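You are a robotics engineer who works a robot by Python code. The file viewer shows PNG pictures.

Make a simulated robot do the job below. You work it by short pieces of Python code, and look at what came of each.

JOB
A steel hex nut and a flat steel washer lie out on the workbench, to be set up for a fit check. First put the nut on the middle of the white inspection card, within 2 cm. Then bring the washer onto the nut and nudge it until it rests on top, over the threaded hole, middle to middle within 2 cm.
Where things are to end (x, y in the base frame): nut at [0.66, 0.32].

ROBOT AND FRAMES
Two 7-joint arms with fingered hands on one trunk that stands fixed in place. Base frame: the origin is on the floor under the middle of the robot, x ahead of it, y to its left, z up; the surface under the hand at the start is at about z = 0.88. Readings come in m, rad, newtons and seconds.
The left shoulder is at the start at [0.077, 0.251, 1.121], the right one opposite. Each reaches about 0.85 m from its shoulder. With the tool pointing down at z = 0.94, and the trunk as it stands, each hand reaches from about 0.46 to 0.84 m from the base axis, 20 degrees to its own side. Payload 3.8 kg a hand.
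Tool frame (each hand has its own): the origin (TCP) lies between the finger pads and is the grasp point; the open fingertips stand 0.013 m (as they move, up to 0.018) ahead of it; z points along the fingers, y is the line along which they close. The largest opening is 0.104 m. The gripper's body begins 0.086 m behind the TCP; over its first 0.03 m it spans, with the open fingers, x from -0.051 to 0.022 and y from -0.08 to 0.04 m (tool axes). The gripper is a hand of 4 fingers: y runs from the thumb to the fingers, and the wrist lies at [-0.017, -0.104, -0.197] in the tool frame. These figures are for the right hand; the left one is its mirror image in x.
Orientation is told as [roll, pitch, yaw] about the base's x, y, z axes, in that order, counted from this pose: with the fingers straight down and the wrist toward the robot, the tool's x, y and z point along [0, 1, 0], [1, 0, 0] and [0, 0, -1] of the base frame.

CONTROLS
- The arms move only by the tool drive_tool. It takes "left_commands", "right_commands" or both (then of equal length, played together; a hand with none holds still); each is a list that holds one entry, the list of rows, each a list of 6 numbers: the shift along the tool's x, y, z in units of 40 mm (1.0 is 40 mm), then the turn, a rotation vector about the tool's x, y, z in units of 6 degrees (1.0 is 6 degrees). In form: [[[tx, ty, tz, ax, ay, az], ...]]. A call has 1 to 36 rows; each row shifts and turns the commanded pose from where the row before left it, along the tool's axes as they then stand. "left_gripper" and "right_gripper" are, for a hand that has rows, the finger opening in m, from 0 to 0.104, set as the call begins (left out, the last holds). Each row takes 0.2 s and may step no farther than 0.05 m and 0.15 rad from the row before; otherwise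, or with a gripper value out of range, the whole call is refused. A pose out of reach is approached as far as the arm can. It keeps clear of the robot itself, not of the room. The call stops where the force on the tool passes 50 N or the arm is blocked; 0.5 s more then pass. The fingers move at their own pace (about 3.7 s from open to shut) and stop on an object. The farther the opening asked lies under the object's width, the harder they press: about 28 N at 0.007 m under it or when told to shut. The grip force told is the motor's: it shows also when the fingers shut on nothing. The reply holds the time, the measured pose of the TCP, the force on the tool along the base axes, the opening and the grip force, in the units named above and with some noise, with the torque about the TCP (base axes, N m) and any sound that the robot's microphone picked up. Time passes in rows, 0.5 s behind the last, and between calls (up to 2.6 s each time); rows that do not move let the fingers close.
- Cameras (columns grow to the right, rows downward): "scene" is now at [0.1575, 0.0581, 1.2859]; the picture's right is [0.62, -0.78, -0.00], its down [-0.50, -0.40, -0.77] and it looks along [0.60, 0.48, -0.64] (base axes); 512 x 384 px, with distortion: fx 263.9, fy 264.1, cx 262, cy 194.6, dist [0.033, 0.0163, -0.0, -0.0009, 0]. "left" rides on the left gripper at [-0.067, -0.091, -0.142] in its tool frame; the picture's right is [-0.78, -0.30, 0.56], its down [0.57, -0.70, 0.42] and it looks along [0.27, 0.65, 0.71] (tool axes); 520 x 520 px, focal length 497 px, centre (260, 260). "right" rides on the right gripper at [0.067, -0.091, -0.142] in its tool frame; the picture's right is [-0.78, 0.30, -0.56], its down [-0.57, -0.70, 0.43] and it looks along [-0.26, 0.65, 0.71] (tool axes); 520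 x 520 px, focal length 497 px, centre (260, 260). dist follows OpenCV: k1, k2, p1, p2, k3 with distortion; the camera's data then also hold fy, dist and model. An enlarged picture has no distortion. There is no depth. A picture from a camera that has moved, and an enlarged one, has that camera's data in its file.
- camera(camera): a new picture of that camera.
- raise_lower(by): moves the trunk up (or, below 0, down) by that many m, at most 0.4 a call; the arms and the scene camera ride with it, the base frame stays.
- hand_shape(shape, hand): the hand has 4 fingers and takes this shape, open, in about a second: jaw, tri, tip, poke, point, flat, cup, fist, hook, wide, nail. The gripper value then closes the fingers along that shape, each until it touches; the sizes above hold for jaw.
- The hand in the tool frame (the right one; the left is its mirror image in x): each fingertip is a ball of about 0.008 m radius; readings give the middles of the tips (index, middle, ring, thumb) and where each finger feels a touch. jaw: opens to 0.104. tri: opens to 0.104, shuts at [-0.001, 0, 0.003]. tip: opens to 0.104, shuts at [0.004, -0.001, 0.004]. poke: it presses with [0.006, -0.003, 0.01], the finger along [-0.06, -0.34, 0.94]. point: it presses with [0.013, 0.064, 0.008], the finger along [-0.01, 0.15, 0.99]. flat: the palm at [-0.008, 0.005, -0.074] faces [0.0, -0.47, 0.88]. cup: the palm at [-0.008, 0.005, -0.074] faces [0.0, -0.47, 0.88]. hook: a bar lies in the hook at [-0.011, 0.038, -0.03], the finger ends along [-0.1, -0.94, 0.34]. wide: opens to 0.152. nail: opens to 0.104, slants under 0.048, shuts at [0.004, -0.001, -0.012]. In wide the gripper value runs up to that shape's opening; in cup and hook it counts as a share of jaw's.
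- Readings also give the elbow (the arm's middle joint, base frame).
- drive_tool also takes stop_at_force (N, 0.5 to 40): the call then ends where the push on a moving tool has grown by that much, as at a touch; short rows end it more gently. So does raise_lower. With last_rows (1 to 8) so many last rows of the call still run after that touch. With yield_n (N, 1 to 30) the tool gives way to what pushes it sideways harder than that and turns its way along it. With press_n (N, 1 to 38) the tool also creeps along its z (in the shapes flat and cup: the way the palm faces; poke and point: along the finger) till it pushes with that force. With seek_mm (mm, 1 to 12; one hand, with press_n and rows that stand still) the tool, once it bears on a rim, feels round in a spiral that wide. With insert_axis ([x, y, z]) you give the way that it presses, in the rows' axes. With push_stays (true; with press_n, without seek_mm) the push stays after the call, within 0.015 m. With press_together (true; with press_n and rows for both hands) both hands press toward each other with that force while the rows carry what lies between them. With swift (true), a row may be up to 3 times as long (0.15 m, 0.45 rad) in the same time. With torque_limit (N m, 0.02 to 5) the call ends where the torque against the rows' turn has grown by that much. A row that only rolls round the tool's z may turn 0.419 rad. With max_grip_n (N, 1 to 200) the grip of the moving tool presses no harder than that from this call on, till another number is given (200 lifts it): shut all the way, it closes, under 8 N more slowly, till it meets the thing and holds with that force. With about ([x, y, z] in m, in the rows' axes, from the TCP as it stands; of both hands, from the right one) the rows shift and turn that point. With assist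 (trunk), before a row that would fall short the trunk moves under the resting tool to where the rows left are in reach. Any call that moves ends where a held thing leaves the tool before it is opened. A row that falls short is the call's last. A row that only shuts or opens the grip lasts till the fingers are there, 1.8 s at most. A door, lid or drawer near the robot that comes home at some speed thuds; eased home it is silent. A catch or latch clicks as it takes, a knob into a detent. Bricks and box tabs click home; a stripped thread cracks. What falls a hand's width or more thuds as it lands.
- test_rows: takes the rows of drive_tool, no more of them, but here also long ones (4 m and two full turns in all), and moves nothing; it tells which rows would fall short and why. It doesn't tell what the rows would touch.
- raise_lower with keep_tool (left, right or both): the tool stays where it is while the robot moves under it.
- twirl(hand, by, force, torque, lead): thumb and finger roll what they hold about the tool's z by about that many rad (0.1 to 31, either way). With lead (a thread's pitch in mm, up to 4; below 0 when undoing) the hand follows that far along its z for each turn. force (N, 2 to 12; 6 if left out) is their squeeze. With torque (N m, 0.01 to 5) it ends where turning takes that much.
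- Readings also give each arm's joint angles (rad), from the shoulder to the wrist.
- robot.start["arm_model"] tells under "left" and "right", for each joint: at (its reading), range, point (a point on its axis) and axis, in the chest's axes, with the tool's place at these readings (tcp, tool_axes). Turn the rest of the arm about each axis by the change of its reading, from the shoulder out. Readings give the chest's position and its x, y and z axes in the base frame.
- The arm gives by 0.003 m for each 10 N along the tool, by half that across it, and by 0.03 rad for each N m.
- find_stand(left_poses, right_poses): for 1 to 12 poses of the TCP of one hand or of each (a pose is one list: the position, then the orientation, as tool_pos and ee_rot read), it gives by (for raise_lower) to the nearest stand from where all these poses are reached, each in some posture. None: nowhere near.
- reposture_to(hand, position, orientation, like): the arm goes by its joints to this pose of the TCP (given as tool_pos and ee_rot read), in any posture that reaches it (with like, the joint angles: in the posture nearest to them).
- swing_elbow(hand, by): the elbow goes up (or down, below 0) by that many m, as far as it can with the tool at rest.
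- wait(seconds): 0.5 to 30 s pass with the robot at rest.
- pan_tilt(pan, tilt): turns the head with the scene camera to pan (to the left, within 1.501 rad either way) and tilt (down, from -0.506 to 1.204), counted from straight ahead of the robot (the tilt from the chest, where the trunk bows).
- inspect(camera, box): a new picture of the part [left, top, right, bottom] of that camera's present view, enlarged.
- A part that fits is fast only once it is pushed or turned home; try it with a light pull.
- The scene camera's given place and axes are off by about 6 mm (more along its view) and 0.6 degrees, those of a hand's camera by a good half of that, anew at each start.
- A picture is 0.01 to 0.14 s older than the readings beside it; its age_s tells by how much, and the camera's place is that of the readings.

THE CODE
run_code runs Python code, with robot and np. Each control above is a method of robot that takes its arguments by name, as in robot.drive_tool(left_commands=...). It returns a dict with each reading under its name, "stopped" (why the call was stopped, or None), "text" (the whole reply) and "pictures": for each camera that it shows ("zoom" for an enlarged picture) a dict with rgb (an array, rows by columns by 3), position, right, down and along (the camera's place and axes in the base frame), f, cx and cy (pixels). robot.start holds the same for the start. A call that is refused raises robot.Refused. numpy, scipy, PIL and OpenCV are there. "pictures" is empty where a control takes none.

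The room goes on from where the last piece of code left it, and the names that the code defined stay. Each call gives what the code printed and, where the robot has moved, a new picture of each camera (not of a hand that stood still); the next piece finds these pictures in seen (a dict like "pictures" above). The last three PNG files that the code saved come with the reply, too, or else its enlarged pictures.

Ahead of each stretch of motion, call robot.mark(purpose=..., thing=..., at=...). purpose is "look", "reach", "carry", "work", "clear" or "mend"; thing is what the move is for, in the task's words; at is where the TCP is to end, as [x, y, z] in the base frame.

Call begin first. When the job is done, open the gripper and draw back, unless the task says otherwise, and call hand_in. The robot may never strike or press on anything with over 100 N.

Request:
begin()

```text
The code runs in /workdir/runs/start0.
time_s: 0.0
left_tool_pos: [0.4084, 0.4368, 1.1423]
left_ee_rot: [-0.003, 0.0, 0.0]
left_force: [1.0, 0.0, -1.0]
left_wrist_torque: [0.02, 0.01, 0.0]
left_width: 0.1035
left_grasp_force: 0.1
left_shape: jaw
left_fingertips: [[-0.0115, 0.0587, 0.003], [0.0105, 0.0596, 0.0041], [0.0352, 0.0599, -0.0001], [-0.0007, -0.0599, 0.0007]]
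left_joint angles: [0.51, 1.644, 0.375, 2.054, 1.672, -1.614, 0.51]
left_elbow: [0.0872, 0.5697, 1.1646]
right_tool_pos: [0.5103, 0.0704, 1.0993]
right_ee_rot: [-0.003, 0.001, 0.002]
right_force: [0.3, -0.1, -0.5]
right_wrist_torque: [-0.04, -0.01, -0.01]
right_width: 0.1035
right_grasp_force: 0.0
right_shape: jaw
right_fingertips: [[0.0124, 0.0595, 0.0028], [-0.0111, 0.0593, 0.0034], [-0.0352, 0.0588, -0.0002], [0.0005, -0.0596, 0.0007]]
right_joint angles: [2.164, 0.07, -1.503, 1.585, -1.777, 1.625, -1.639]
right_elbow: [0.3679, -0.2446, 1.2601]
trunk travel left (down, up): [-0.273, 0.483]
chest position: [0.0599, 0.0015, 1.1224]
chest axes: [[0.988, 0.0001, -0.1546], [-0.0004, 1.0, -0.0017], [0.1546, 0.0017, 0.988]]
head pan, tilt: [0.674, 0.695]
at 0 s; pictures: scene, right, left
```

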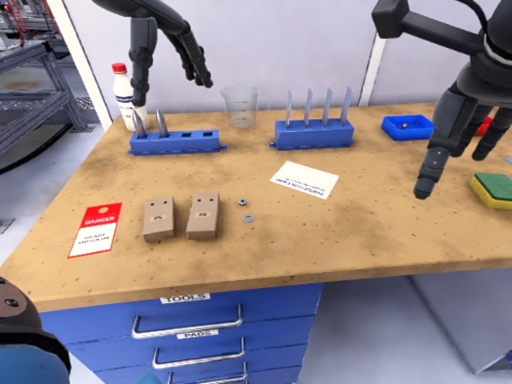

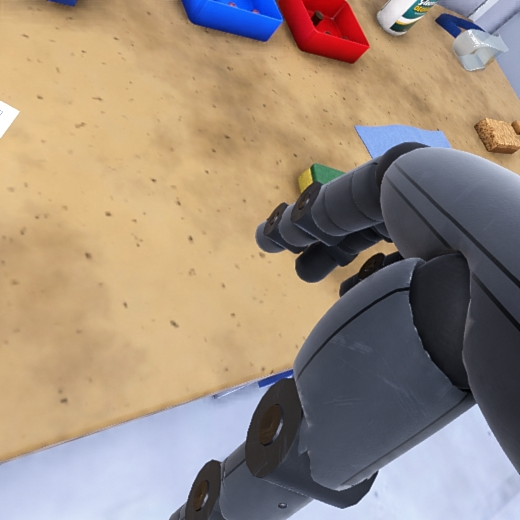

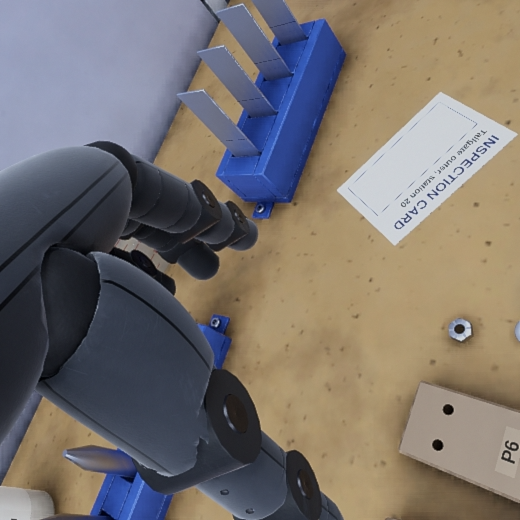

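```python
import numpy as np, cv2
from PIL import Image
print(robot.start.keys())
for k,v in robot.start['pictures'].items():
    print(k,{a:b for a,b in v.items() if a!='rgb'})
print(robot.start['arm_model'])
z1=robot.inspect(camera='scene',box=[214,180,278,244]); print(z1['text'])
z2=robot.inspect(camera='left',box=[430,290,520,380]); print(z2['text'])
z3=robot.inspect(camera='scene',box=[255,135,355,225]); print(z3['text'])
for z in (z1,z2,z3):
    print({a:b for a,b in z['pictures']['zoom'].items() if a!='rgb'}, z['pictures']['zoom']['rgb'].shape)
```

```text
dict_keys(['stopped', 'text', 'time_s', 'left_tool_pos', 'left_ee_rot', 'left_force', 'left_wrist_torque', 'left_width', 'left_grasp_force', 'left_shape', 'left_fingertips', 'left_joint angles', 'left_elbow', 'right_tool_pos', 'right_ee_rot', 'right_force', 'right_wrist_torque', 'right_width', 'right_grasp_force', 'right_shape', 'right_fingertips', 'right_joint angles', 'right_elbow', 'trunk travel left (down, up)', 'chest position', 'chest axes', 'head pan, tilt', 'pictures', 'arm_model'])
scene {'position': array([0.1575, 0.0581, 1.2859]), 'right': array([ 0.6241, -0.7813, -0.0008]), 'down': array([-0.5031, -0.4011, -0.7655]), 'along': array([ 0.5978,  0.4781, -0.6434]), 'f': 263.9, 'cx': 262.0, 'cy': 194.6, 'fy': 264.1, 'dist': array([ 0.033 ,  0.0163, -0.    , -0.0009,  0.    ]), 'model': 'radial', 'age_s': 0.107}
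right {'position': array([0.4194, 0.1367, 1.2426]), 'right': array([ 0.2989, -0.775 ,  0.5569]), 'down': array([-0.7019, -0.5739, -0.422 ]), 'along': array([ 0.6466, -0.2647, -0.7155]), 'f': 497.2, 'cx': 260.0, 'cy': 260.0, 'age_s': 0.128}
left {'position': array([0.3183, 0.3704, 1.2832]), 'right': array([-0.2957, -0.7765, -0.5565]), 'down': array([-0.7031,  0.5713, -0.4235]), 'along': array([ 0.6467,  0.266 , -0.7148]), 'f': 497.2, 'cx': 260.0, 'cy': 260.0, 'age_s': 0.127}
{'left': {'at': [0.51033, 1.64445, 0.37594, 2.05425, 1.67237, -1.61373, 0.50964], 'range': [[-1.15192, 2.96706], [-0.40143, 2.56563], [-2.56563, 2.56563], [0.03491, 2.51327], [-2.86234, 2.86234], [-2.00713, 2.00713], [-3.00197, 3.00197]], 'point': [[0.0161, 0.1798, 0.0008], [0.0161, 0.2488, 0.0009], [0.0126, 0.3452, 0.0072], [0.023, 0.5694, 0.045], [0.0855, 0.5486, 0.1199], [0.2018, 0.4498, 0.2528], [0.2414, 0.4499, 0.2146]], 'axis': [[0.0003, -1.0, -0.0017], [0.871, -0.0006, 0.4913], [0.0364, -0.9972, -0.0658], [0.7755, 0.0697, -0.6274], [-0.575, 0.4884, -0.6564], [-0.3379, -0.8724, -0.3531], [-0.7197, -0.0022, 0.6942]], 'slides': [False, False, False, False, False, False, False], 'tcp': [0.3358, 0.4335, 0.075], 'tool_axes': [[-0.0008, 1.0, 0.0023], [0.9876, 0.0005, 0.157], [0.157, 0.0025, -0.9876]]}, 'right': {'at': [2.16456, 0.06946, -1.50238, 1.58406, -1.77587, 1.62577, -1.63956], 'range': [[-1.15192, 2.96706], [-0.40143, 2.56563], [-2.56563, 2.56563], [0.03491, 2.51327], [-2.86234, 2.86234], [-2.00713, 2.00713], [-3.00197, 3.00197]], 'point': [[0.0162, -0.1835, 0.0002], [0.0162, -0.2525, 0.0001], [0.096, -0.2593, 0.0543], [0.2828, -0.2457, 0.1837], [0.3079, -0.1525, 0.2089], [0.3094, 0.049, 0.227], [0.349, 0.0491, 0.1888]], 'axis': [[0.0003, -1.0, -0.0017], [0.5622, 0.0015, -0.827], [0.8251, -0.0701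, 0.5607], [-0.5648, -0.0698, 0.8223], [0.0075, 0.9959, 0.0897], [-0.6929, 0.0698, -0.7177], [0.7195, 0.002, -0.6945]], 'slides': [False, False, False, False, False, False, False], 'tcp': [0.4434, 0.0663, 0.0493], 'tool_axes': [[-0.0007, 1.0, 0.0022], [0.9876, 0.0003, 0.1567], [0.1567, 0.0023, -0.9876]]}}
6.01 times; it has an f, cx and cy of its own
5.78 times; it has an f, cx and cy of its own
4.28 times; it has an f, cx and cy of its own
{'position': array([0.1575, 0.0581, 1.2859]), 'right': array([ 0.6241, -0.7813, -0.0008]), 'down': array([-0.5031, -0.4011, -0.7655]), 'along': array([ 0.5978,  0.4781, -0.6434]), 'f': 1586.5, 'cx': 351.8, 'cy': 87.7, 'age_s': 0.107} (384, 512, 3)
{'position': array([0.3183, 0.3704, 1.2832]), 'right': array([-0.2957, -0.7765, -0.5565]), 'down': array([-0.7031,  0.5713, -0.4235]), 'along': array([ 0.6467,  0.266 , -0.7148]), 'f': 2872.7, 'cx': -982.2, 'cy': -173.3, 'age_s': 0.127} (520, 520, 3)
{'position': array([0.1575, 0.0581, 1.2859]), 'right': array([ 0.6241, -0.7813, -0.0008]), 'down': array([-0.5031, -0.4011, -0.7655]), 'along': array([ 0.5978,  0.4781, -0.6434]), 'f': 1128.2, 'cx': 72.7, 'cy': 254.0, 'age_s': 0.107} (384, 512, 3)
at 0 s; pictures: 002_zoom.png, 003_zoom.png, 004_zoom.png
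```

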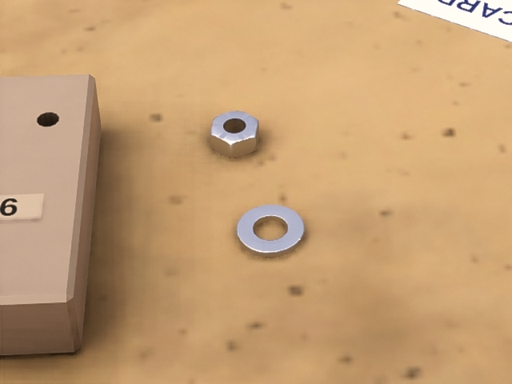

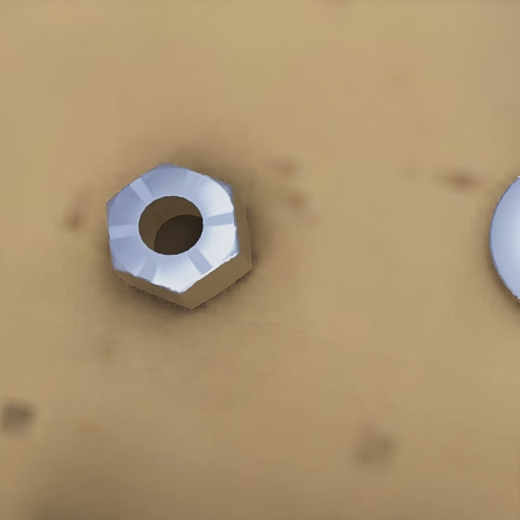

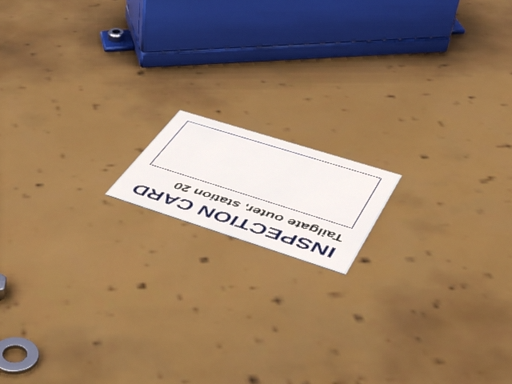

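```python
def ray(p,u,v):
    if 'dist' in p:
        K=np.array([[p['f'],0,p['cx']],[0,p['fy'],p['cy']],[0,0,1]])
        x,y=cv2.undistortPoints(np.array([[[u,v]]],float),K,np.array(p['dist']))[0,0]
    else:
        x,y=(u-p['cx'])/p['f'],(v-p['cy'])/p['f']
    d=np.array(p['along'])+x*np.array(p['right'])+y*np.array(p['down'])
    return np.array(p['position']),d/np.linalg.norm(d)
def onz(p,u,v,z):
    o,d=ray(p,u,v); return o+d*(z-o[2])/d[2]
def tri(rs):
    A=np.zeros((3,3));b=np.zeros(3)
    for o,d in rs:
        M=np.eye(3)-np.outer(d,d);A+=M;b+=M@o
    x=np.linalg.solve(A,b)
    return x,[np.linalg.norm(np.cross(x-o,d)) for o,d in rs]
def proj(p,X):
    q=np.array(X)-p['position']; z=q@p['along']
    return p['cx']+p['f']*(q@p['right'])/z, p['cy']+p['f']*(q@p['down'])/z
np.set_printoptions(precision=4,suppress=True)
Z1,Z2,Z3=[z['pictures']['zoom'] for z in (z1,z2,z3)]
L0=robot.start['pictures']['left'];S0=robot.start['pictures']['scene'];R0=robot.start['pictures']['right']
print('nut top',tri([ray(Z1,234.5,125.5),ray(Z2,171,225)]))
# card corners
cs=[(180,110),(402,175),(347,274),(106,193.5)]
cl=[(337,190.5),(441,92),(517,134),(395.5,245)]
for a,b in zip(cs,cl): print('card',tri([ray(Z3,*a),ray(L0,*b)]))
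print('spot',tri([ray(Z1,156,117),ray(Z2,16,415)]))
for z in (0.87,0.875,0.88,0.885):
    print(z,'card',np.mean([onz(Z3,*a,z) for a in cs],0),np.mean([onz(L0,*a,z) for a in cl],0))
    print('  nut',onz(Z1,234.5,125.5,z+0.008),onz(Z2,171,225,z+.008))
    print('  washer',onz(Z1,270.5,228,z+0.002),np.linalg.norm(onz(Z1,237,228,z+0.002)-onz(Z1,304,228,z+0.002)),np.linalg.norm(onz(Z1,253,228,z+0.002)-onz(Z1,288,228,z+0.002)))
    V=[onz(Z2,*a,z+.007) for a in [(166,162),(232,187),(238,253),(182,293),(113,268),(107,203)]]
    print('  verts',np.array(V)[:,:2].tolist())
    print([ (round(np.linalg.norm(V[i]-V[i+3]),4),round(np.degrees(np.arctan2(*(V[i]-V[i+3])[1::-1])))) for i in range(3)])
z4=robot.inspect(camera='scene',box=[130,160,290,280])
z5=robot.inspect(camera='left',box=[300,60,520,280])
z6=robot.inspect(camera='scene',box=[200,70,400,220])
```

```text
nut top (array([0.4934, 0.3845, 0.8754]), [np.float64(0.0009770149072909297), np.float64(0.000977014907290784)])
card (array([0.7109, 0.4073, 0.867 ]), [np.float64(0.00021069637043268365), np.float64(0.00021069637043262323)])
card (array([0.7389, 0.2567, 0.8645]), [np.float64(0.0004915709368801008), np.float64(0.0004915709368799246)])
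card (array([0.6338, 0.2389, 0.8632]), [np.float64(0.00010465726144949936), np.float64(0.00010465726144954804)])
card (array([0.6036, 0.3885, 0.8683]), [np.float64(0.00013492310231087685), np.float64(0.00013492310231083416)])
spot (array([0.4838, 0.4181, 0.8683]), [np.float64(0.001311226543029422), np.float64(0.0013112265430296536)])
0.87 card [0.6668 0.3205 0.87  ] [0.6679 0.3238 0.87  ]
  nut [0.4902 0.3826 0.878 ] [0.4933 0.384  0.878 ]
  washer [0.461  0.3391 0.872 ] 0.02458313737757547 0.012841937430776836
  verts [[0.5020978340319302, 0.3795888374998118], [0.49385125394710794, 0.37422721030905937], [0.4852472876964148, 0.3787942971061533], [0.48444592349585347, 0.38813107264150704], [0.4927155667500678, 0.39403701528384705], [0.5014665512954284, 0.3896161712595449]]
[(np.float64(0.0196), -26), (np.float64(0.0198), -87), (np.float64(0.0195), -146)]
0.875 card [0.6607 0.3174 0.875 ] [0.6637 0.3243 0.875 ]
  nut [0.4862 0.3786 0.883 ] [0.4911 0.3838 0.883 ]
  washer [0.4573 0.3357 0.877 ] 0.024286167851390685 0.012686804096266349
  verts [[0.49983542839392026, 0.3794757301942996], [0.4916903571727713, 0.374180100384034], [0.4831922989261487, 0.3786909699630446], [0.4824007988836445, 0.38791281719294096], [0.4905686493848528, 0.393746062363071], [0.49921191624747874, 0.3893796354242477]]
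[(np.float64(0.0194), -26), (np.float64(0.0196), -87), (np.float64(0.0193), -146)]
0.88 card [0.6545 0.3142 0.88  ] [0.6594 0.3249 0.88  ]
  nut [0.4821 0.3746 0.888 ] [0.489  0.3837 0.888 ]
  washer [0.4536 0.3323 0.882 ] 0.023989198325205897 0.01253167076175579
  verts [[0.4975730227559103, 0.3793626228887874], [0.4895294603984347, 0.37413299045900866], [0.4811373101558826, 0.37858764281993584], [0.48035567427143555, 0.3876945617443749], [0.48842173201963773, 0.39345510944229495], [0.4969572811995291, 0.3891430995889505]]
[(np.float64(0.0191), -26), (np.float64(0.0194), -87), (np.float64(0.019), -146)]
0.885 card [0.6484 0.311  0.885 ] [0.6552 0.3255 0.885 ]
  nut [0.478  0.3707 0.893 ] [0.4868 0.3835 0.893 ]
  washer [0.45   0.3289 0.887 ] 0.023692228799021182 0.01237653742724539
  verts [[0.4953106171179003, 0.3792495155832752], [0.48736856362409803, 0.3740858805339833], [0.47908232138561657, 0.3784843156768271], [0.47831054965922665, 0.3874763062958088], [0.4862748146544227, 0.39316415652151887], [0.49470264615157944, 0.3889065637536533]]
[(np.float64(0.0189), -26), (np.float64(0.0191), -87), (np.float64(0.0188), -146)]
at 0 s; pictures: 005_zoom.png, 006_zoom.png, 007_zoom.png
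```

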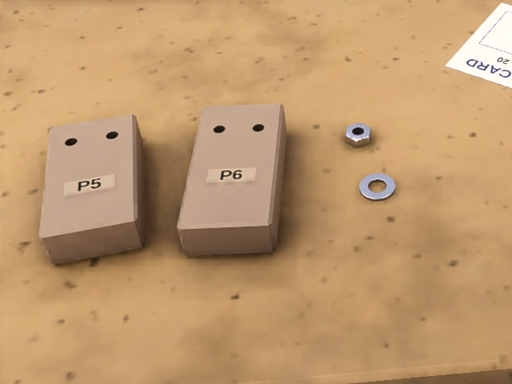

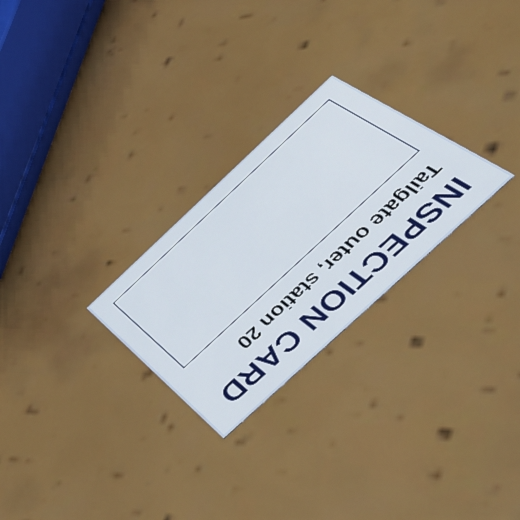

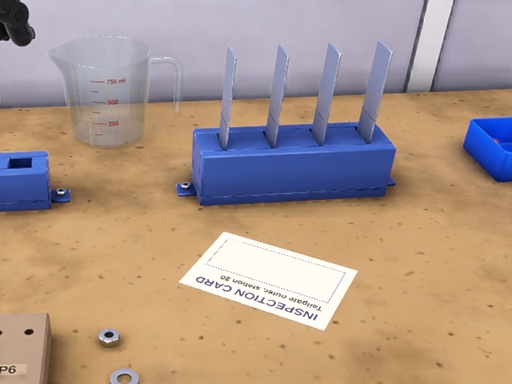

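```python
from scipy.spatial.transform import Rotation as Rot, Slerp
Z4,Z5,Z6=[z['pictures']['zoom'] for z in (z4,z5,z6)]
zt=0.876
print('P6 bottom',[onz(Z4,*a,zt) for a in [(184,256),(272,252),(277,243),(287,130)]])
for h in (0.015,0.02,0.025,0.03):
    print('P6 top',h,[onz(Z4,*a,zt+h) for a in [(178,229),(272,226),(283,104),(204,106)]])
print('rack',[onz(Z6,*a,zt) for a in [(200,206),(387,196)]])
print('edge',[onz(S0,*a,zt) for a in [(100,293),(300,274),(500,257)]])
c=[onz(Z5,*a,zt) for a in [(87,308),(333,75),(514,175),(223.5,438)]]
print(c,[np.linalg.norm(c[i]-c[i-1]) for i in range(4)],np.mean(c,0))
RB=np.array([[0,1,0],[1,0,0],[0,0,-1.]]).T
def Rof(rpy): return Rot.from_euler('xyz',rpy).as_matrix()@RB
def rows_from(p0,R0_,poses):
    rows=[];p=np.array(p0,float);R=R0_
    for q,Q in poses:
        t=R.T@(np.array(q)-p)/0.04
        a=Rot.from_matrix(R.T@Q).as_rotvec()/np.radians(6)
        rows.append([float(x) for x in (*t,*a)]);p=np.array(q,float);R=Q
    return rows
def bez(ctrl,s):
    P=[np.array(c,float) for c in ctrl]
    while len(P)>1: P=[(1-s)*a+s*b for a,b in zip(P[:-1],P[1:])]
    return P[0]
def path(ctrl,Ra,Rb,n):
    ss=np.linspace(0,1,400);pts=np.array([bez(ctrl,s) for s in ss])
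    L=np.r_[0,np.cumsum(np.linalg.norm(np.diff(pts,axis=0),axis=1))]
    sl=Slerp([0,1],Rot.from_matrix([Ra,Rb]));out=[]
    for i in range(1,n+1):
        u=i/n;e=u*u*(3-2*u)
        out.append((bez(ctrl,np.interp(e*L[-1],L,ss)),sl(e).as_matrix()))
    return rows_from(ctrl[0],Ra,out)
def show(r):
    for k in r:
        if k.startswith('left') or k in('stopped','time_s','sound','chest position'): print(k,r[k])
st=robot.start
p0=np.array(st['left_tool_pos']);Ra=Rof(st['left_ee_rot']);Rn=Rof([0,0,np.radians(4)])
poses=[([0.49,0.388,0.94],Rn),([0.49,0.388,0.88],Rn),([0.49,0.388,0.93],Rn),([0.66,0.326,0.93],Rn),([0.66,0.326,0.88],Rn),([0.66,0.326,0.93],Rn),([0.46,0.344,0.93],Rn),([0.46,0.344,0.88],Rn)]
print(robot.test_rows(left_commands=[rows_from(p0,Ra,poses)])['text'])
```

```text
P6 bottom [array([0.3361, 0.3904, 0.876 ]), array([0.3726, 0.3498, 0.876 ]), array([0.3798, 0.3527, 0.876 ]), array([0.4603, 0.4256, 0.876 ])]
P6 top 0.015 [array([0.3413, 0.3982, 0.891 ]), array([0.3794, 0.3544, 0.891 ]), array([0.4677, 0.4351, 0.891 ]), array([0.4302, 0.4785, 0.891 ])]
P6 top 0.02 [array([0.339 , 0.3939, 0.896 ]), array([0.3766, 0.3507, 0.896 ]), array([0.4637, 0.4303, 0.896 ]), array([0.4267, 0.4732, 0.896 ])]
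P6 top 0.025 [array([0.3366, 0.3896, 0.901 ]), array([0.3738, 0.3469, 0.901 ]), array([0.4598, 0.4256, 0.901 ]), array([0.4232, 0.4679, 0.901 ])]
P6 top 0.03 [array([0.3343, 0.3853, 0.906 ]), array([0.371 , 0.3432, 0.906 ]), array([0.4559, 0.4208, 0.906 ]), array([0.4198, 0.4625, 0.906 ])]
rack [array([0.7268, 0.4525, 0.876 ]), array([0.8842, 0.2919, 0.876 ])]
edge [array([0.175 , 0.4142, 0.876 ]), array([0.4095, 0.1735, 0.876 ]), array([ 0.6716, -0.0892,  0.876 ])]
[array([0.7025, 0.4067, 0.876 ]), array([0.7272, 0.26  , 0.876 ]), array([0.6237, 0.2427, 0.876 ]), array([0.5988, 0.389 , 0.876 ])] [np.float64(0.10524313702440326), np.float64(0.14869586993831085), np.float64(0.10491089304613496), np.float64(0.14838533890998173)] [0.663  0.3246 0.876 ]
every row is in reach
left fingertips at the last pose, as now bent (base frame): [[0.518, 0.337, 0.877], [0.517, 0.36, 0.876], [0.515, 0.383, 0.88], [0.398, 0.34, 0.879]]
at 0 s; pictures: scene
```

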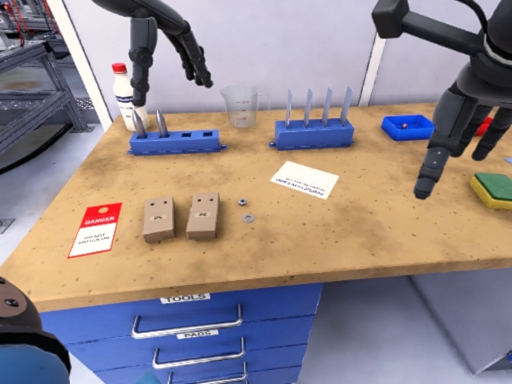

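```python
robot.mark(purpose='reach',thing='steel hex nut',at=[0.491,0.388,0.888])
r=robot.hand_shape(shape='nail',hand='left'); print(r['text'])
```

```text
time_s: 0.9
left_tool_pos: [0.4085, 0.4364, 1.1419]
left_ee_rot: [-0.003, 0.002, 0.0]
left_force: [-0.2, -0.1, 0.3]
left_wrist_torque: [-0.02, 0.0, 0.03]
left_width: 0.0981
left_grasp_force: 0.1
left_shape: nail
left_fingertips: [[-0.0118, 0.0583, 0.0026], [0.0116, -0.0039, -0.0413], [0.0303, -0.008, -0.049], [-0.0007, -0.0599, 0.0007]]
left_joint angles: [0.511, 1.642, 0.375, 2.054, 1.672, -1.614, 0.511]
left_elbow: [0.0915, 0.571, 1.1635]
right_tool_pos: [0.51, 0.0701, 1.0989]
right_ee_rot: [-0.003, 0.001, 0.002]
right_force: [0.1, 0.1, -0.3]
right_wrist_torque: [0.0, 0.01, 0.0]
right_width: 0.1035
right_grasp_force: 0.1
right_shape: jaw
right_fingertips: [[0.0124, 0.0595, 0.0028], [-0.0111, 0.0593, 0.0034], [-0.0352, 0.0588, -0.0002], [0.0005, -0.0596, 0.0007]]
right_joint angles: [2.164, 0.07, -1.503, 1.585, -1.775, 1.627, -1.639]
right_elbow: [0.3682, -0.2441, 1.2633]
trunk travel left (down, up): [-0.273, 0.483]
chest position: [0.0599, 0.0015, 1.1224]
chest axes: [[0.988, -0.0003, -0.1545], [0.0, 1.0, -0.0017], [0.1545, 0.0016, 0.988]]
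head pan, tilt: [0.674, 0.695]
at 1 s; pictures: scene, left
```

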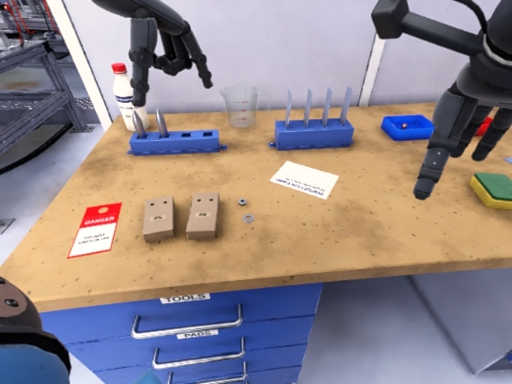

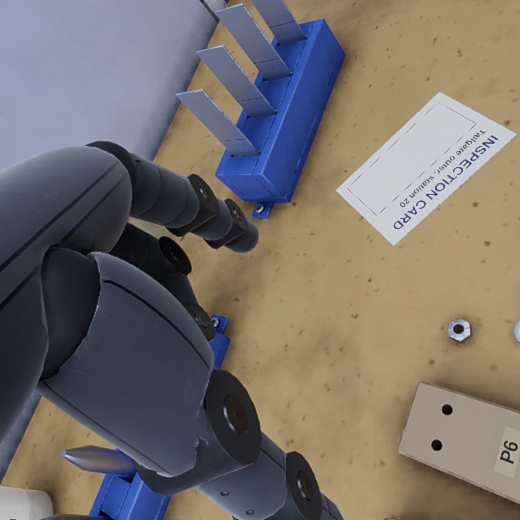

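```python
def cur(r): return np.array(r['left_tool_pos']),Rof(r['left_ee_rot'])
def tips(r):
    p,R=cur(r);T=np.array(r['left_fingertips']);return p+R@T[0],p+R@T[3]
p,R=cur(r)
tgt=np.array([0.4905,0.3875,0.915])
rows=path([p,[0.48,0.393,1.02],tgt],R,Rn,14)
r=robot.drive_tool(left_commands=[rows],left_gripper=0.028); show(r); print(tips(r), np.mean(tips(r),0))
print(r['pictures'].keys())
```

```text
stopped None
time_s 4.7
left_tool_pos [0.4887, 0.388, 0.9158]
left_ee_rot [0.003, -0.002, 0.069]
left_force [-0.1, 0.6, 0.8]
left_wrist_torque [0.0, 0.0, -0.01]
left_width 0.0284
left_grasp_force 0.1
left_shape nail
left_fingertips [[-0.0082, 0.0211, -0.0106], [0.011, -0.0047, -0.0458], [0.0292, -0.0062, -0.054], [-0.0006, -0.0228, -0.0134]]
left_joint angles [-0.264, 1.862, 0.246, 2.197, 1.089, -0.864, 1.075]
left_elbow [0.1413, 0.5578, 1.202]
left joints allow a turn about the tool's z of [3.665, -2.269]
chest position [0.0602, 0.0013, 1.1224]
(array([0.5103, 0.3812, 0.9264]), array([0.466 , 0.3858, 0.9292])) [0.4881 0.3835 0.9278]
dict_keys([])
at 5 s; pictures: scene, left
```

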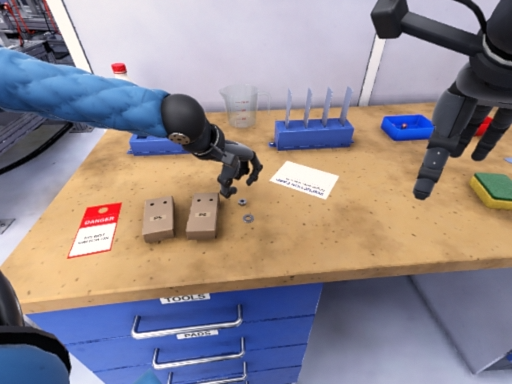

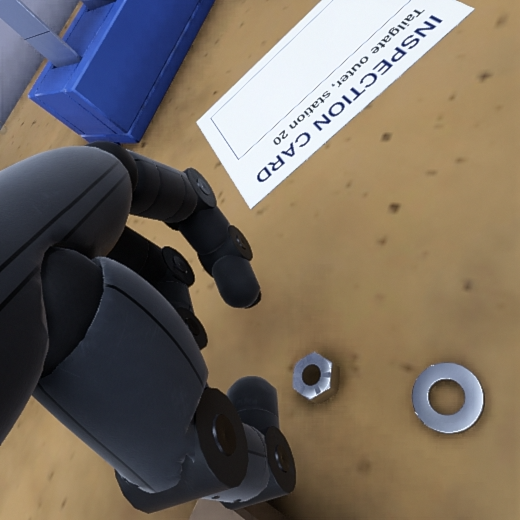

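```python
L1=seen['left'];print({a:b for a,b in L1.items() if a!='rgb'})
z7=robot.inspect(camera='left',box=[270,330,360,420]);Z7=z7['pictures']['zoom']
z8=robot.inspect(camera='left',box=[403,353,493,443]);Z8=z8['pictures']['zoom']
z9=robot.inspect(camera='scene',box=[200,160,290,230]);Z9=z9['pictures']['zoom']
for Z in (Z7,Z8,Z9): print({a:b for a,b in Z.items() if a!='rgb'})
print(z7.keys())
print([proj(L1,t) for t in tips(r)],[proj(Z9,t) for t in tips(r)])
```

```text
{'position': array([0.4031, 0.3141, 1.056 ]), 'right': array([-0.2389, -0.793 , -0.5604]), 'down': array([-0.7379,  0.5234, -0.4261]), 'along': array([ 0.6312,  0.3118, -0.7102]), 'f': 497.2, 'cx': 260.0, 'cy': 260.0, 'age_s': 0.127}
{'position': array([0.4031, 0.3141, 1.056 ]), 'right': array([-0.2389, -0.793 , -0.5604]), 'down': array([-0.7379,  0.5234, -0.4261]), 'along': array([ 0.6312,  0.3118, -0.7102]), 'f': 2872.7, 'cx': -57.8, 'cy': -404.4, 'age_s': 0.127}
{'position': array([0.4031, 0.3141, 1.056 ]), 'right': array([-0.2389, -0.793 , -0.5604]), 'down': array([-0.7379,  0.5234, -0.4261]), 'along': array([ 0.6312,  0.3118, -0.7102]), 'f': 2872.7, 'cx': -826.2, 'cy': -537.3, 'age_s': 0.127}
{'position': array([0.1578, 0.0579, 1.2859]), 'right': array([ 0.6238, -0.7816, -0.001 ]), 'down': array([-0.5034, -0.4008, -0.7654]), 'along': array([ 0.5978,  0.478 , -0.6435]), 'f': 1451.3, 'cx': 348.9, 'cy': 189.7, 'age_s': 0.107}
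dict_keys(['stopped', 'text', '5.78 times; it has an f, cx and cy of its own', 'pictures'])
[(np.float64(242.83986686009717), np.float64(290.9856321745237)), (np.float64(257.44108073687727), np.float64(407.659066404245))] [(np.float64(269.89716092866263), np.float64(112.11533344499962)), (np.float64(186.90350870339773), np.float64(155.3676490353676))]
at 5 s; pictures: 014_zoom.png, 015_zoom.png, 016_zoom.png
```

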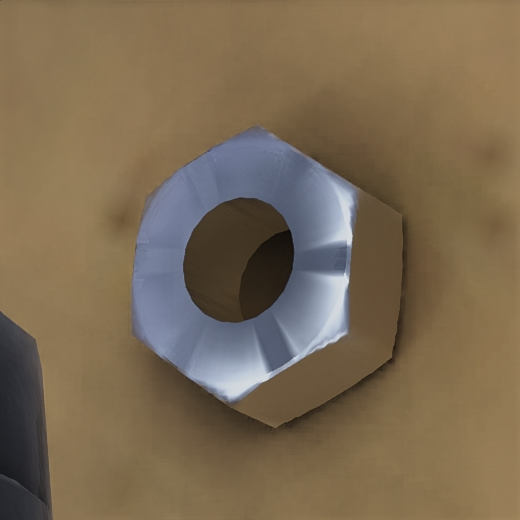

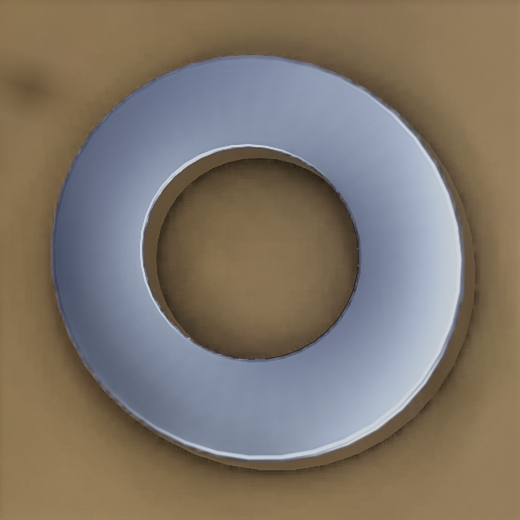

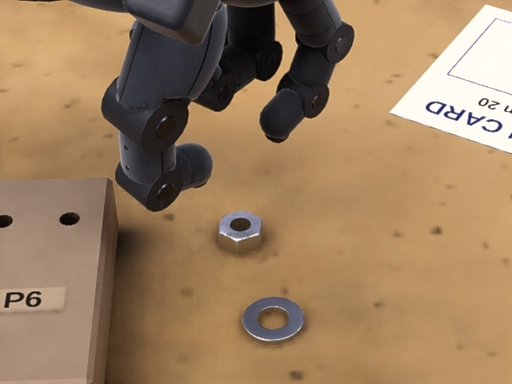

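```python
z10=robot.inspect(camera='left',box=[170,245,360,435]);Z10=z10['pictures']['zoom']
def overlay(Z,r,name,extra=[]):
    im=np.ascontiguousarray((255*(Z['rgb']/255.)**0.6).astype(np.uint8))
    for t in tips(r):
        u,v=proj(Z,t);rad=0.008*Z['f']/((t-Z['position'])@Z['along'])
        print(u,v,rad)
        cv2.circle(im,(int(u),int(v)),int(rad),(255,0,0),1)
    for X in extra:
        u,v=proj(Z,X);cv2.drawMarker(im,(int(u),int(v)),(0,255,0),cv2.MARKER_CROSS,12,1)
    Image.fromarray(im).save(name)
overlay(Z10,r,'o1.png')
z11=robot.inspect(camera='scene',box=[212,160,276,224]);Z11=z11['pictures']['zoom']
overlay(Z11,r,'o2.png')
print('nut',tri([ray(Z2,171,225),ray(Z7,238.5,260)]))
for z in (0.872,0.876,0.88):
    print(z,onz(Z7,238.5,260,z+0.008),onz(Z8,251,252,z+0.0025),np.linalg.norm(onz(Z8,52,255,z+0.0025)-onz(Z8,463,255,z+0.0025)))
    V=[onz(Z7,*a,z+.007) for a in [(258,125),(359,190),(347,335),(231,404),(132,336),(146,200)]]
    print([ (round(np.linalg.norm(V[i]-V[i+3]),4),round(np.degrees(np.arctan2(*(V[i]-V[i+3])[1::-1])))) for i in range(3)])
```

```text
199.333971889019 125.90540680428768 60.27029213329928
239.2964253152506 445.232054631731 71.56273014280762
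277.6374256275913 122.58771205849372 21.273662805940347
186.91226249427447 169.86932074320316 22.246282331844917
nut (array([0.4903, 0.3839, 0.8837]), [np.float64(0.0004825644423887156), np.float64(0.000482564442388763)])
0.872 [0.4916 0.3854 0.88  ] [0.4624 0.3418 0.8745] 0.024361138973000806
[(np.float64(0.0199), -27), (np.float64(0.0201), -86), (np.float64(0.0199), -146)]
0.876 [0.4896 0.3838 0.884 ] [0.4611 0.3412 0.8785] 0.023824254367535273
[(np.float64(0.0195), -27), (np.float64(0.0197), -86), (np.float64(0.0195), -146)]
0.88 [0.4876 0.3822 0.888 ] [0.4598 0.3406 0.8825] 0.02328736976206964
[(np.float64(0.019), -27), (np.float64(0.0192), -86), (np.float64(0.019), -146)]
at 5 s; pictures: o1.png, o2.png
```

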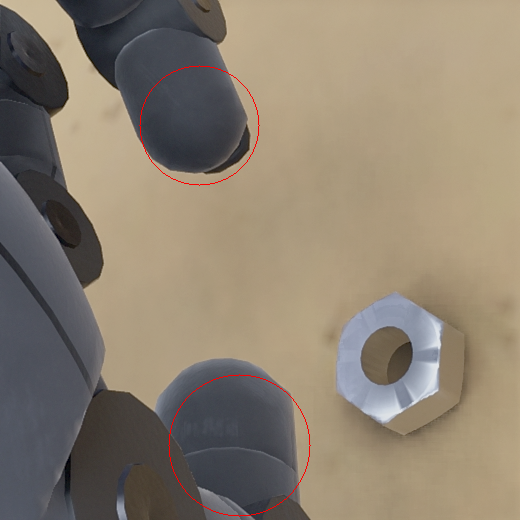

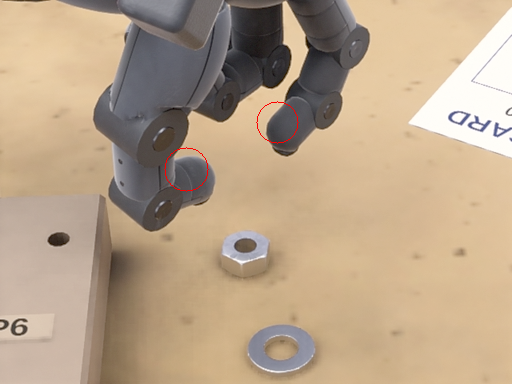

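```python
k1=tri([ray(Z11,162-7,209-10),ray(L1,281+5,456+6)]);k2=tri([ray(Z11,164-7,138-10),ray(L1,224+6,434+7)])
print(k1,k2)
A=np.array([0.3738,0.3469]);B=np.array([0.4598,0.4256]);d=(B-A)/np.linalg.norm(B-A);nrm=np.array([d[1],-d[0]])
for k in (k1,k2):
    print((k[0][:2]-A)@nrm,(k[0][:2]+np.array([-0.012,0.022])-A)@nrm)
print('block edge from hand cam',onz(L0,420,381,0.9),onz(L0,519,412,0.9),onz(L1,262,505,0.9),onz(L1,283,519,0.876))
```

```text
(array([0.4465, 0.3814, 0.9303]), [np.float64(0.0009025778302849747), np.float64(0.0009025778302849041)]) (array([0.443 , 0.3731, 0.9675]), [np.float64(0.000508293240007452), np.float64(0.0005082932400075164)])
0.02364516359741122 -0.0006859900767204628
0.027352654393984877 0.0030215007198531917
block edge from hand cam [0.4645 0.43   0.9   ] [0.4121 0.3826 0.9   ] [0.4482 0.4099 0.9   ] [0.4474 0.417  0.876 ]
at 5 s; pictures: none, as the robot has not moved
```

```python
z12=robot.inspect(camera='left',box=[160,360,320,520]);Z12=z12['pictures']['zoom']
def drawpts(Z,name,lines,scale=1):
    im=np.ascontiguousarray((255*(Z['rgb']/255.)**0.55).astype(np.uint8))
    im=cv2.resize(im,None,fx=scale,fy=scale,interpolation=cv2.INTER_CUBIC)
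    for a,b,col in lines:
        cv2.line(im,tuple(int(x*scale) for x in proj(Z,a)),tuple(int(x*scale) for x in proj(Z,b)),col,1)
    Image.fromarray(im).save(name)
lines=[([0.4121,0.3826,0.9],[0.4645,0.43,0.9],(255,0,0)),([0.4121,0.3826,0.875],[0.4645,0.43,0.875],(0,255,0))]
drawpts(Z12,'o1.png',lines,2);drawpts(Z11,'o2.png',lines,2)
```

```text
at 5 s; pictures: o1.png, o2.png
```

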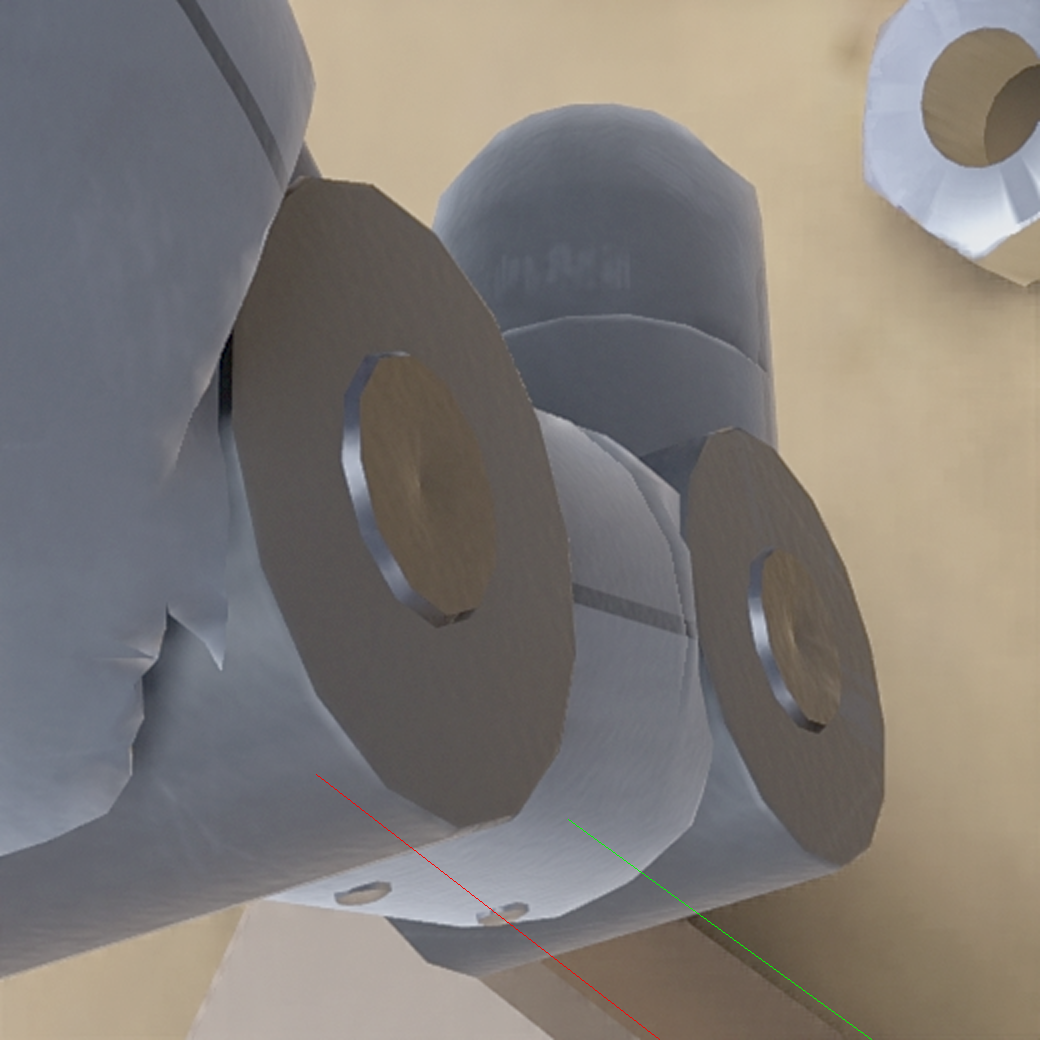

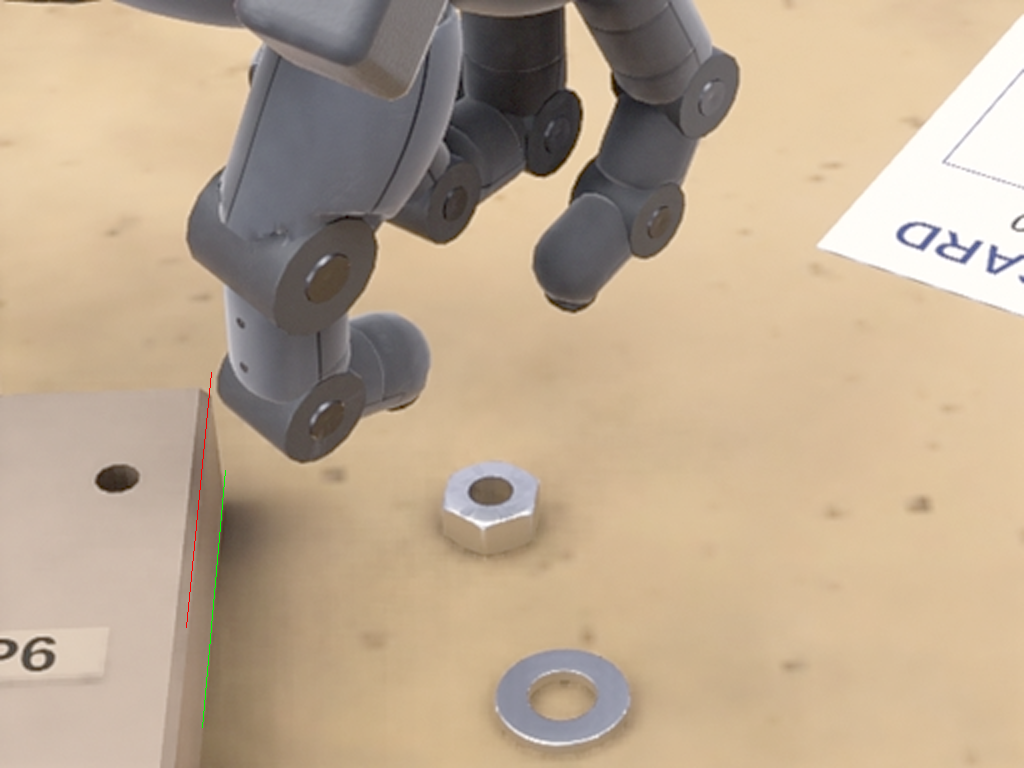

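```python
nut=np.array([0.4888,0.3838]);ZT=0.875
Rg=Rof([0,0,np.radians(15)])
def midtool(r):
    T=np.array(r['left_fingertips']);return (T[0]+T[3])/2
p,R=cur(r)
off=Rg@midtool(r)
tgt=np.array([nut[0]-off[0],nut[1]-off[1],ZT+0.004]);print(tgt)
robot.mark(purpose='reach',thing='steel hex nut',at=tgt.tolist())
r=robot.drive_tool(left_commands=[path([p,tgt],R,Rg,6)],stop_at_force=6);show(r);print(tips(r),np.mean(tips(r),0))
Za=robot.inspect(camera='left',box=[160,245,350,435])['pictures']['zoom'];overlay(Za,r,'o1.png')
Zb=robot.inspect(camera='scene',box=[208,170,272,234])['pictures']['zoom'];overlay(Zb,r,'o2.png')
```

```text
[0.4885 0.3883 0.879 ]
stopped None
time_s 7.1
left_tool_pos [0.4882, 0.3879, 0.8798]
left_ee_rot [-0.001, 0.001, 0.261]
left_force [-1.1, -0.5, 0.3]
left_wrist_torque [-0.01, 0.0, -0.01]
left_width 0.0284
left_grasp_force 0.0
left_shape nail
left_fingertips [[-0.0082, 0.0211, -0.0106], [0.011, -0.0047, -0.0458], [0.0292, -0.0062, -0.054], [-0.0006, -0.0228, -0.0134]]
left_joint angles [-0.468, 1.925, 0.321, 2.217, 0.894, -0.927, 1.445]
left_elbow [0.1712, 0.5507, 1.1994]
left joints allow a turn about the tool's z of [0.524, -2.094]
chest position [0.0603, 0.0013, 1.1224]
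(array([0.5107, 0.3854, 0.8904]), array([0.4663, 0.3815, 0.8932])) [0.4885 0.3834 0.8918]
240.8640747444425 134.53870377533886 60.1298299445754
283.8609559168727 454.816191635261 71.33624616398178
297.1055908008334 131.72935139179467 20.379676394981754
226.68266595374013 189.20250974645256 21.42158263626859
at 7 s; pictures: scene, left, o1.png, o2.png
```

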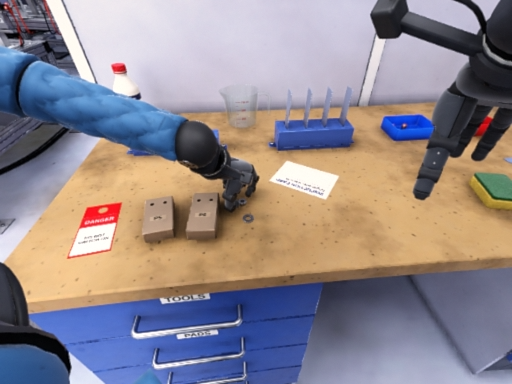

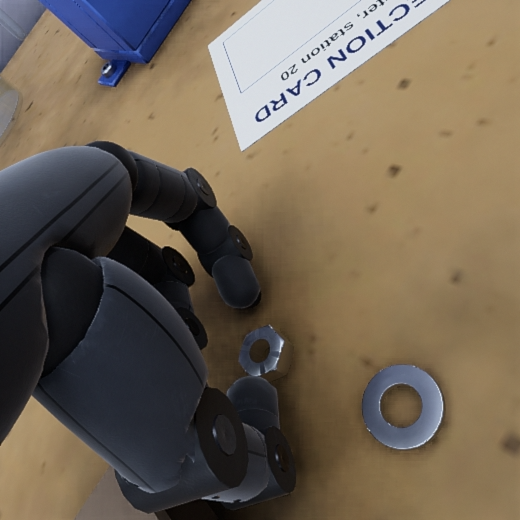

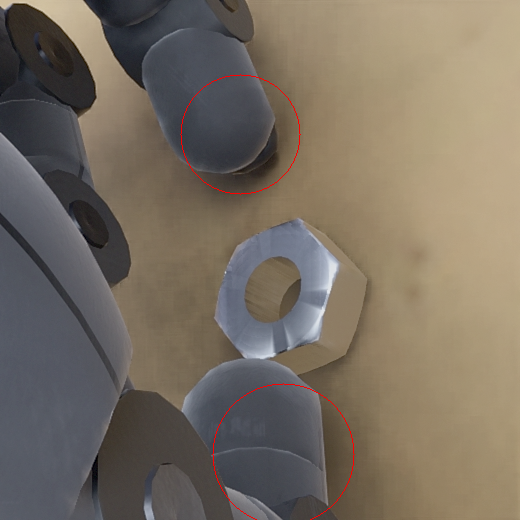

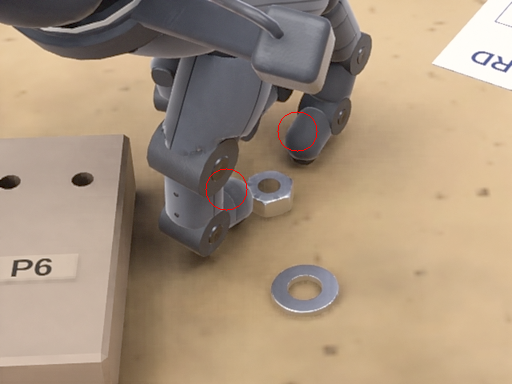

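```python
def camtool(pic,r):
    p,R=cur(r);return {k:(R.T@(pic[k]-p) if k=='position' else R.T@pic[k]) for k in('position','right','down','along')}
print(camtool(L0,st));print(camtool(Za,r));print(camtool(seen['left'],r));print(Za['position'],seen['left']['position'])
CT=camtool(L0,st)
def toolpose(pic):
    Rc=np.array([pic['right'],pic['down'],pic['along']]).T;Rt=np.array([CT['right'],CT['down'],CT['along']]).T
    R=Rc@Rt.T;return pic['position']-R@CT['position'],R
print(toolpose(Za)[0],Rot.from_matrix(toolpose(Za)[1]@RB.T).as_euler('xyz'),toolpose(L1)[0])
print(tri([ray(Z2,171,225),ray(Z7,238.5,260),ray(Za,273,290)]),onz(Za,273,290,0.8835))
L2=seen['left']
print(tri([ray(Z8,251,252),ray(L2,401,405)]))
```

```text
{'position': array([-0.0668, -0.0901, -0.1407]), 'right': array([-0.7748, -0.2957,  0.5588]), 'down': array([ 0.5726, -0.7031,  0.4218]), 'along': array([0.2681, 0.6467, 0.714 ])}
{'position': array([-0.0669, -0.0889, -0.1425]), 'right': array([-0.7755, -0.2953,  0.5581]), 'down': array([ 0.5725, -0.7016,  0.4243]), 'along': array([0.2663, 0.6485, 0.7132])}
{'position': array([-0.0669, -0.0889, -0.1425]), 'right': array([-0.7755, -0.2953,  0.5581]), 'down': array([ 0.5725, -0.7016,  0.4243]), 'along': array([0.2663, 0.6485, 0.7132])}
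[0.4197 0.3005 1.0225] [0.4197 0.3005 1.0225]
[0.4898 0.3879 0.8817] [-0.0028 -0.0011  0.26  ] [0.4893 0.3869 0.9158]
(array([0.4886, 0.3834, 0.8878]), [np.float64(0.0005435187889385166), np.float64(0.0012030147243974028), np.float64(0.0007530629455126273)]) [0.4911 0.3869 0.8835]
(array([0.4573, 0.3392, 0.8923]), [np.float64(0.000648861776447284), np.float64(0.0006488617764470655)])
at 7 s; pictures: none, as the robot has not moved
```

```python
Z=[0.]*6
r1=robot.drive_tool(left_commands=[[[0.0014/0.04,0,0.002/0.04,0,0,0]]+[Z]*4],press_n=3);show(r1)
print(r1['text'][:300])
r2=robot.drive_tool(left_commands=[[Z]*4],left_gripper=0.0,max_grip_n=5,press_n=3);show(r2)
r=r2
if 0.012<r2['left_width']<0.022:
    robot.mark(purpose='carry',thing='steel hex nut',at=[0.662,0.327,0.873])
    r=robot.drive_tool(left_commands=[[[0,0,-0.2,0,0,0]]*4]);show(r)
Za=robot.inspect(camera='left',box=[160,245,350,435])['pictures']['zoom'];overlay(Za,r,'o1.png')
Zb=robot.inspect(camera='scene',box=[208,160,272,224])['pictures']['zoom'];overlay(Zb,r,'o2.png')
```

```text
stopped None
time_s 8.2
left_tool_pos [0.4898, 0.3899, 0.8755]
left_ee_rot [0.0, -0.002, 0.264]
left_force [-0.3, 0.4, 2.6]
left_mean force [0.68, 1.01, 2.17]
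left_wrist_torque [-0.01, -0.03, 0.05]
left_width 0.0286
left_grasp_force 0.0
left_shape nail
left_fingertips [[-0.0092, 0.0212, -0.012], [0.011, -0.0047, -0.0458], [0.0292, -0.0062, -0.054], [-0.0006, -0.0228, -0.0134]]
left_touch [[-0.012, 0.0172, -0.0037], None, None, [-0.0053, -0.0188, -0.0033]]
left_joint angles [-0.483, 1.923, 0.321, 2.211, 0.876, -0.92, 1.456]
left_elbow [0.1717, 0.5476, 1.2034]
left joints allow a turn about the tool's z of [0.524, -2.094]
chest position [0.0601, 0.0013, 1.1224]
time_s: 8.2
left_tool_pos: [0.4898, 0.3899, 0.8755]
left_ee_rot: [0.0, -0.002, 0.264]
left_force: [-0.3, 0.4, 2.6]
left_mean force: [0.68, 1.01, 2.17]
left_wrist_torque: [-0.01, -0.03, 0.05]
left_width: 0.0286
left_grasp_force: 0.0
left_shape: nail
left_fingertips: [[-0.0092, 0.0212, -0.012], [0.011
stopped None
time_s 10.4
left_tool_pos [0.4892, 0.3891, 0.876]
left_ee_rot [0.0, -0.001, 0.264]
left_force [-0.6, 0.5, 3.7]
left_mean force [0.1, -0.14, 2.28]
left_wrist_torque [-0.04, -0.02, 0.03]
left_width 0.0121
left_grasp_force 5.3
left_shape nail
left_fingertips [[-0.0073, 0.0112, -0.012], [0.0108, -0.0048, -0.0567], [0.0303, -0.0054, -0.0616], [0.0, -0.0167, -0.0147]]
left_touch [[-0.0077, 0.0067, -0.009], None, None, [-0.0029, -0.0109, -0.0112]]
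left_joint angles [-0.485, 1.925, 0.321, 2.21, 0.876, -0.918, 1.456]
left_elbow [0.1717, 0.5476, 1.2034]
left joints allow a turn about the tool's z of [0.524, -2.094]
chest position [0.0599, 0.0011, 1.1225]
stopped None
time_s 11.7
left_tool_pos [0.488, 0.3905, 0.9068]
left_ee_rot [-0.001, 0.002, 0.266]
left_force [-0.2, -0.3, -0.2]
left_wrist_torque [0.0, 0.01, -0.03]
left_width 0.0115
left_grasp_force 4.7
left_shape nail
left_fingertips [[-0.0073, 0.0112, -0.012], [0.0108, -0.0048, -0.0567], [0.0291, -0.0051, -0.0632], [0.0, -0.0167, -0.0147]]
left_touch [[-0.006, 0.0052, -0.0124], None, None, [-0.0019, -0.0097, -0.0122]]
left_joint angles [-0.365, 1.911, 0.307, 2.225, 0.988, -0.965, 1.367]
left_elbow [0.1553, 0.5531, 1.2081]
left joints allow a turn about the tool's z of [3.84, -2.094]
chest position [0.0602, 0.0013, 1.1224]
222.88472311897698 175.99653153783456 62.93427474063278
227.07377920875587 390.03301652490785 70.30518519703284
274.8296214390697 145.87299907012158 21.18905392250916
222.4915747664771 178.1104538034079 21.889427931953637
at 12 s; pictures: scene, left, o1.png, o2.png
```

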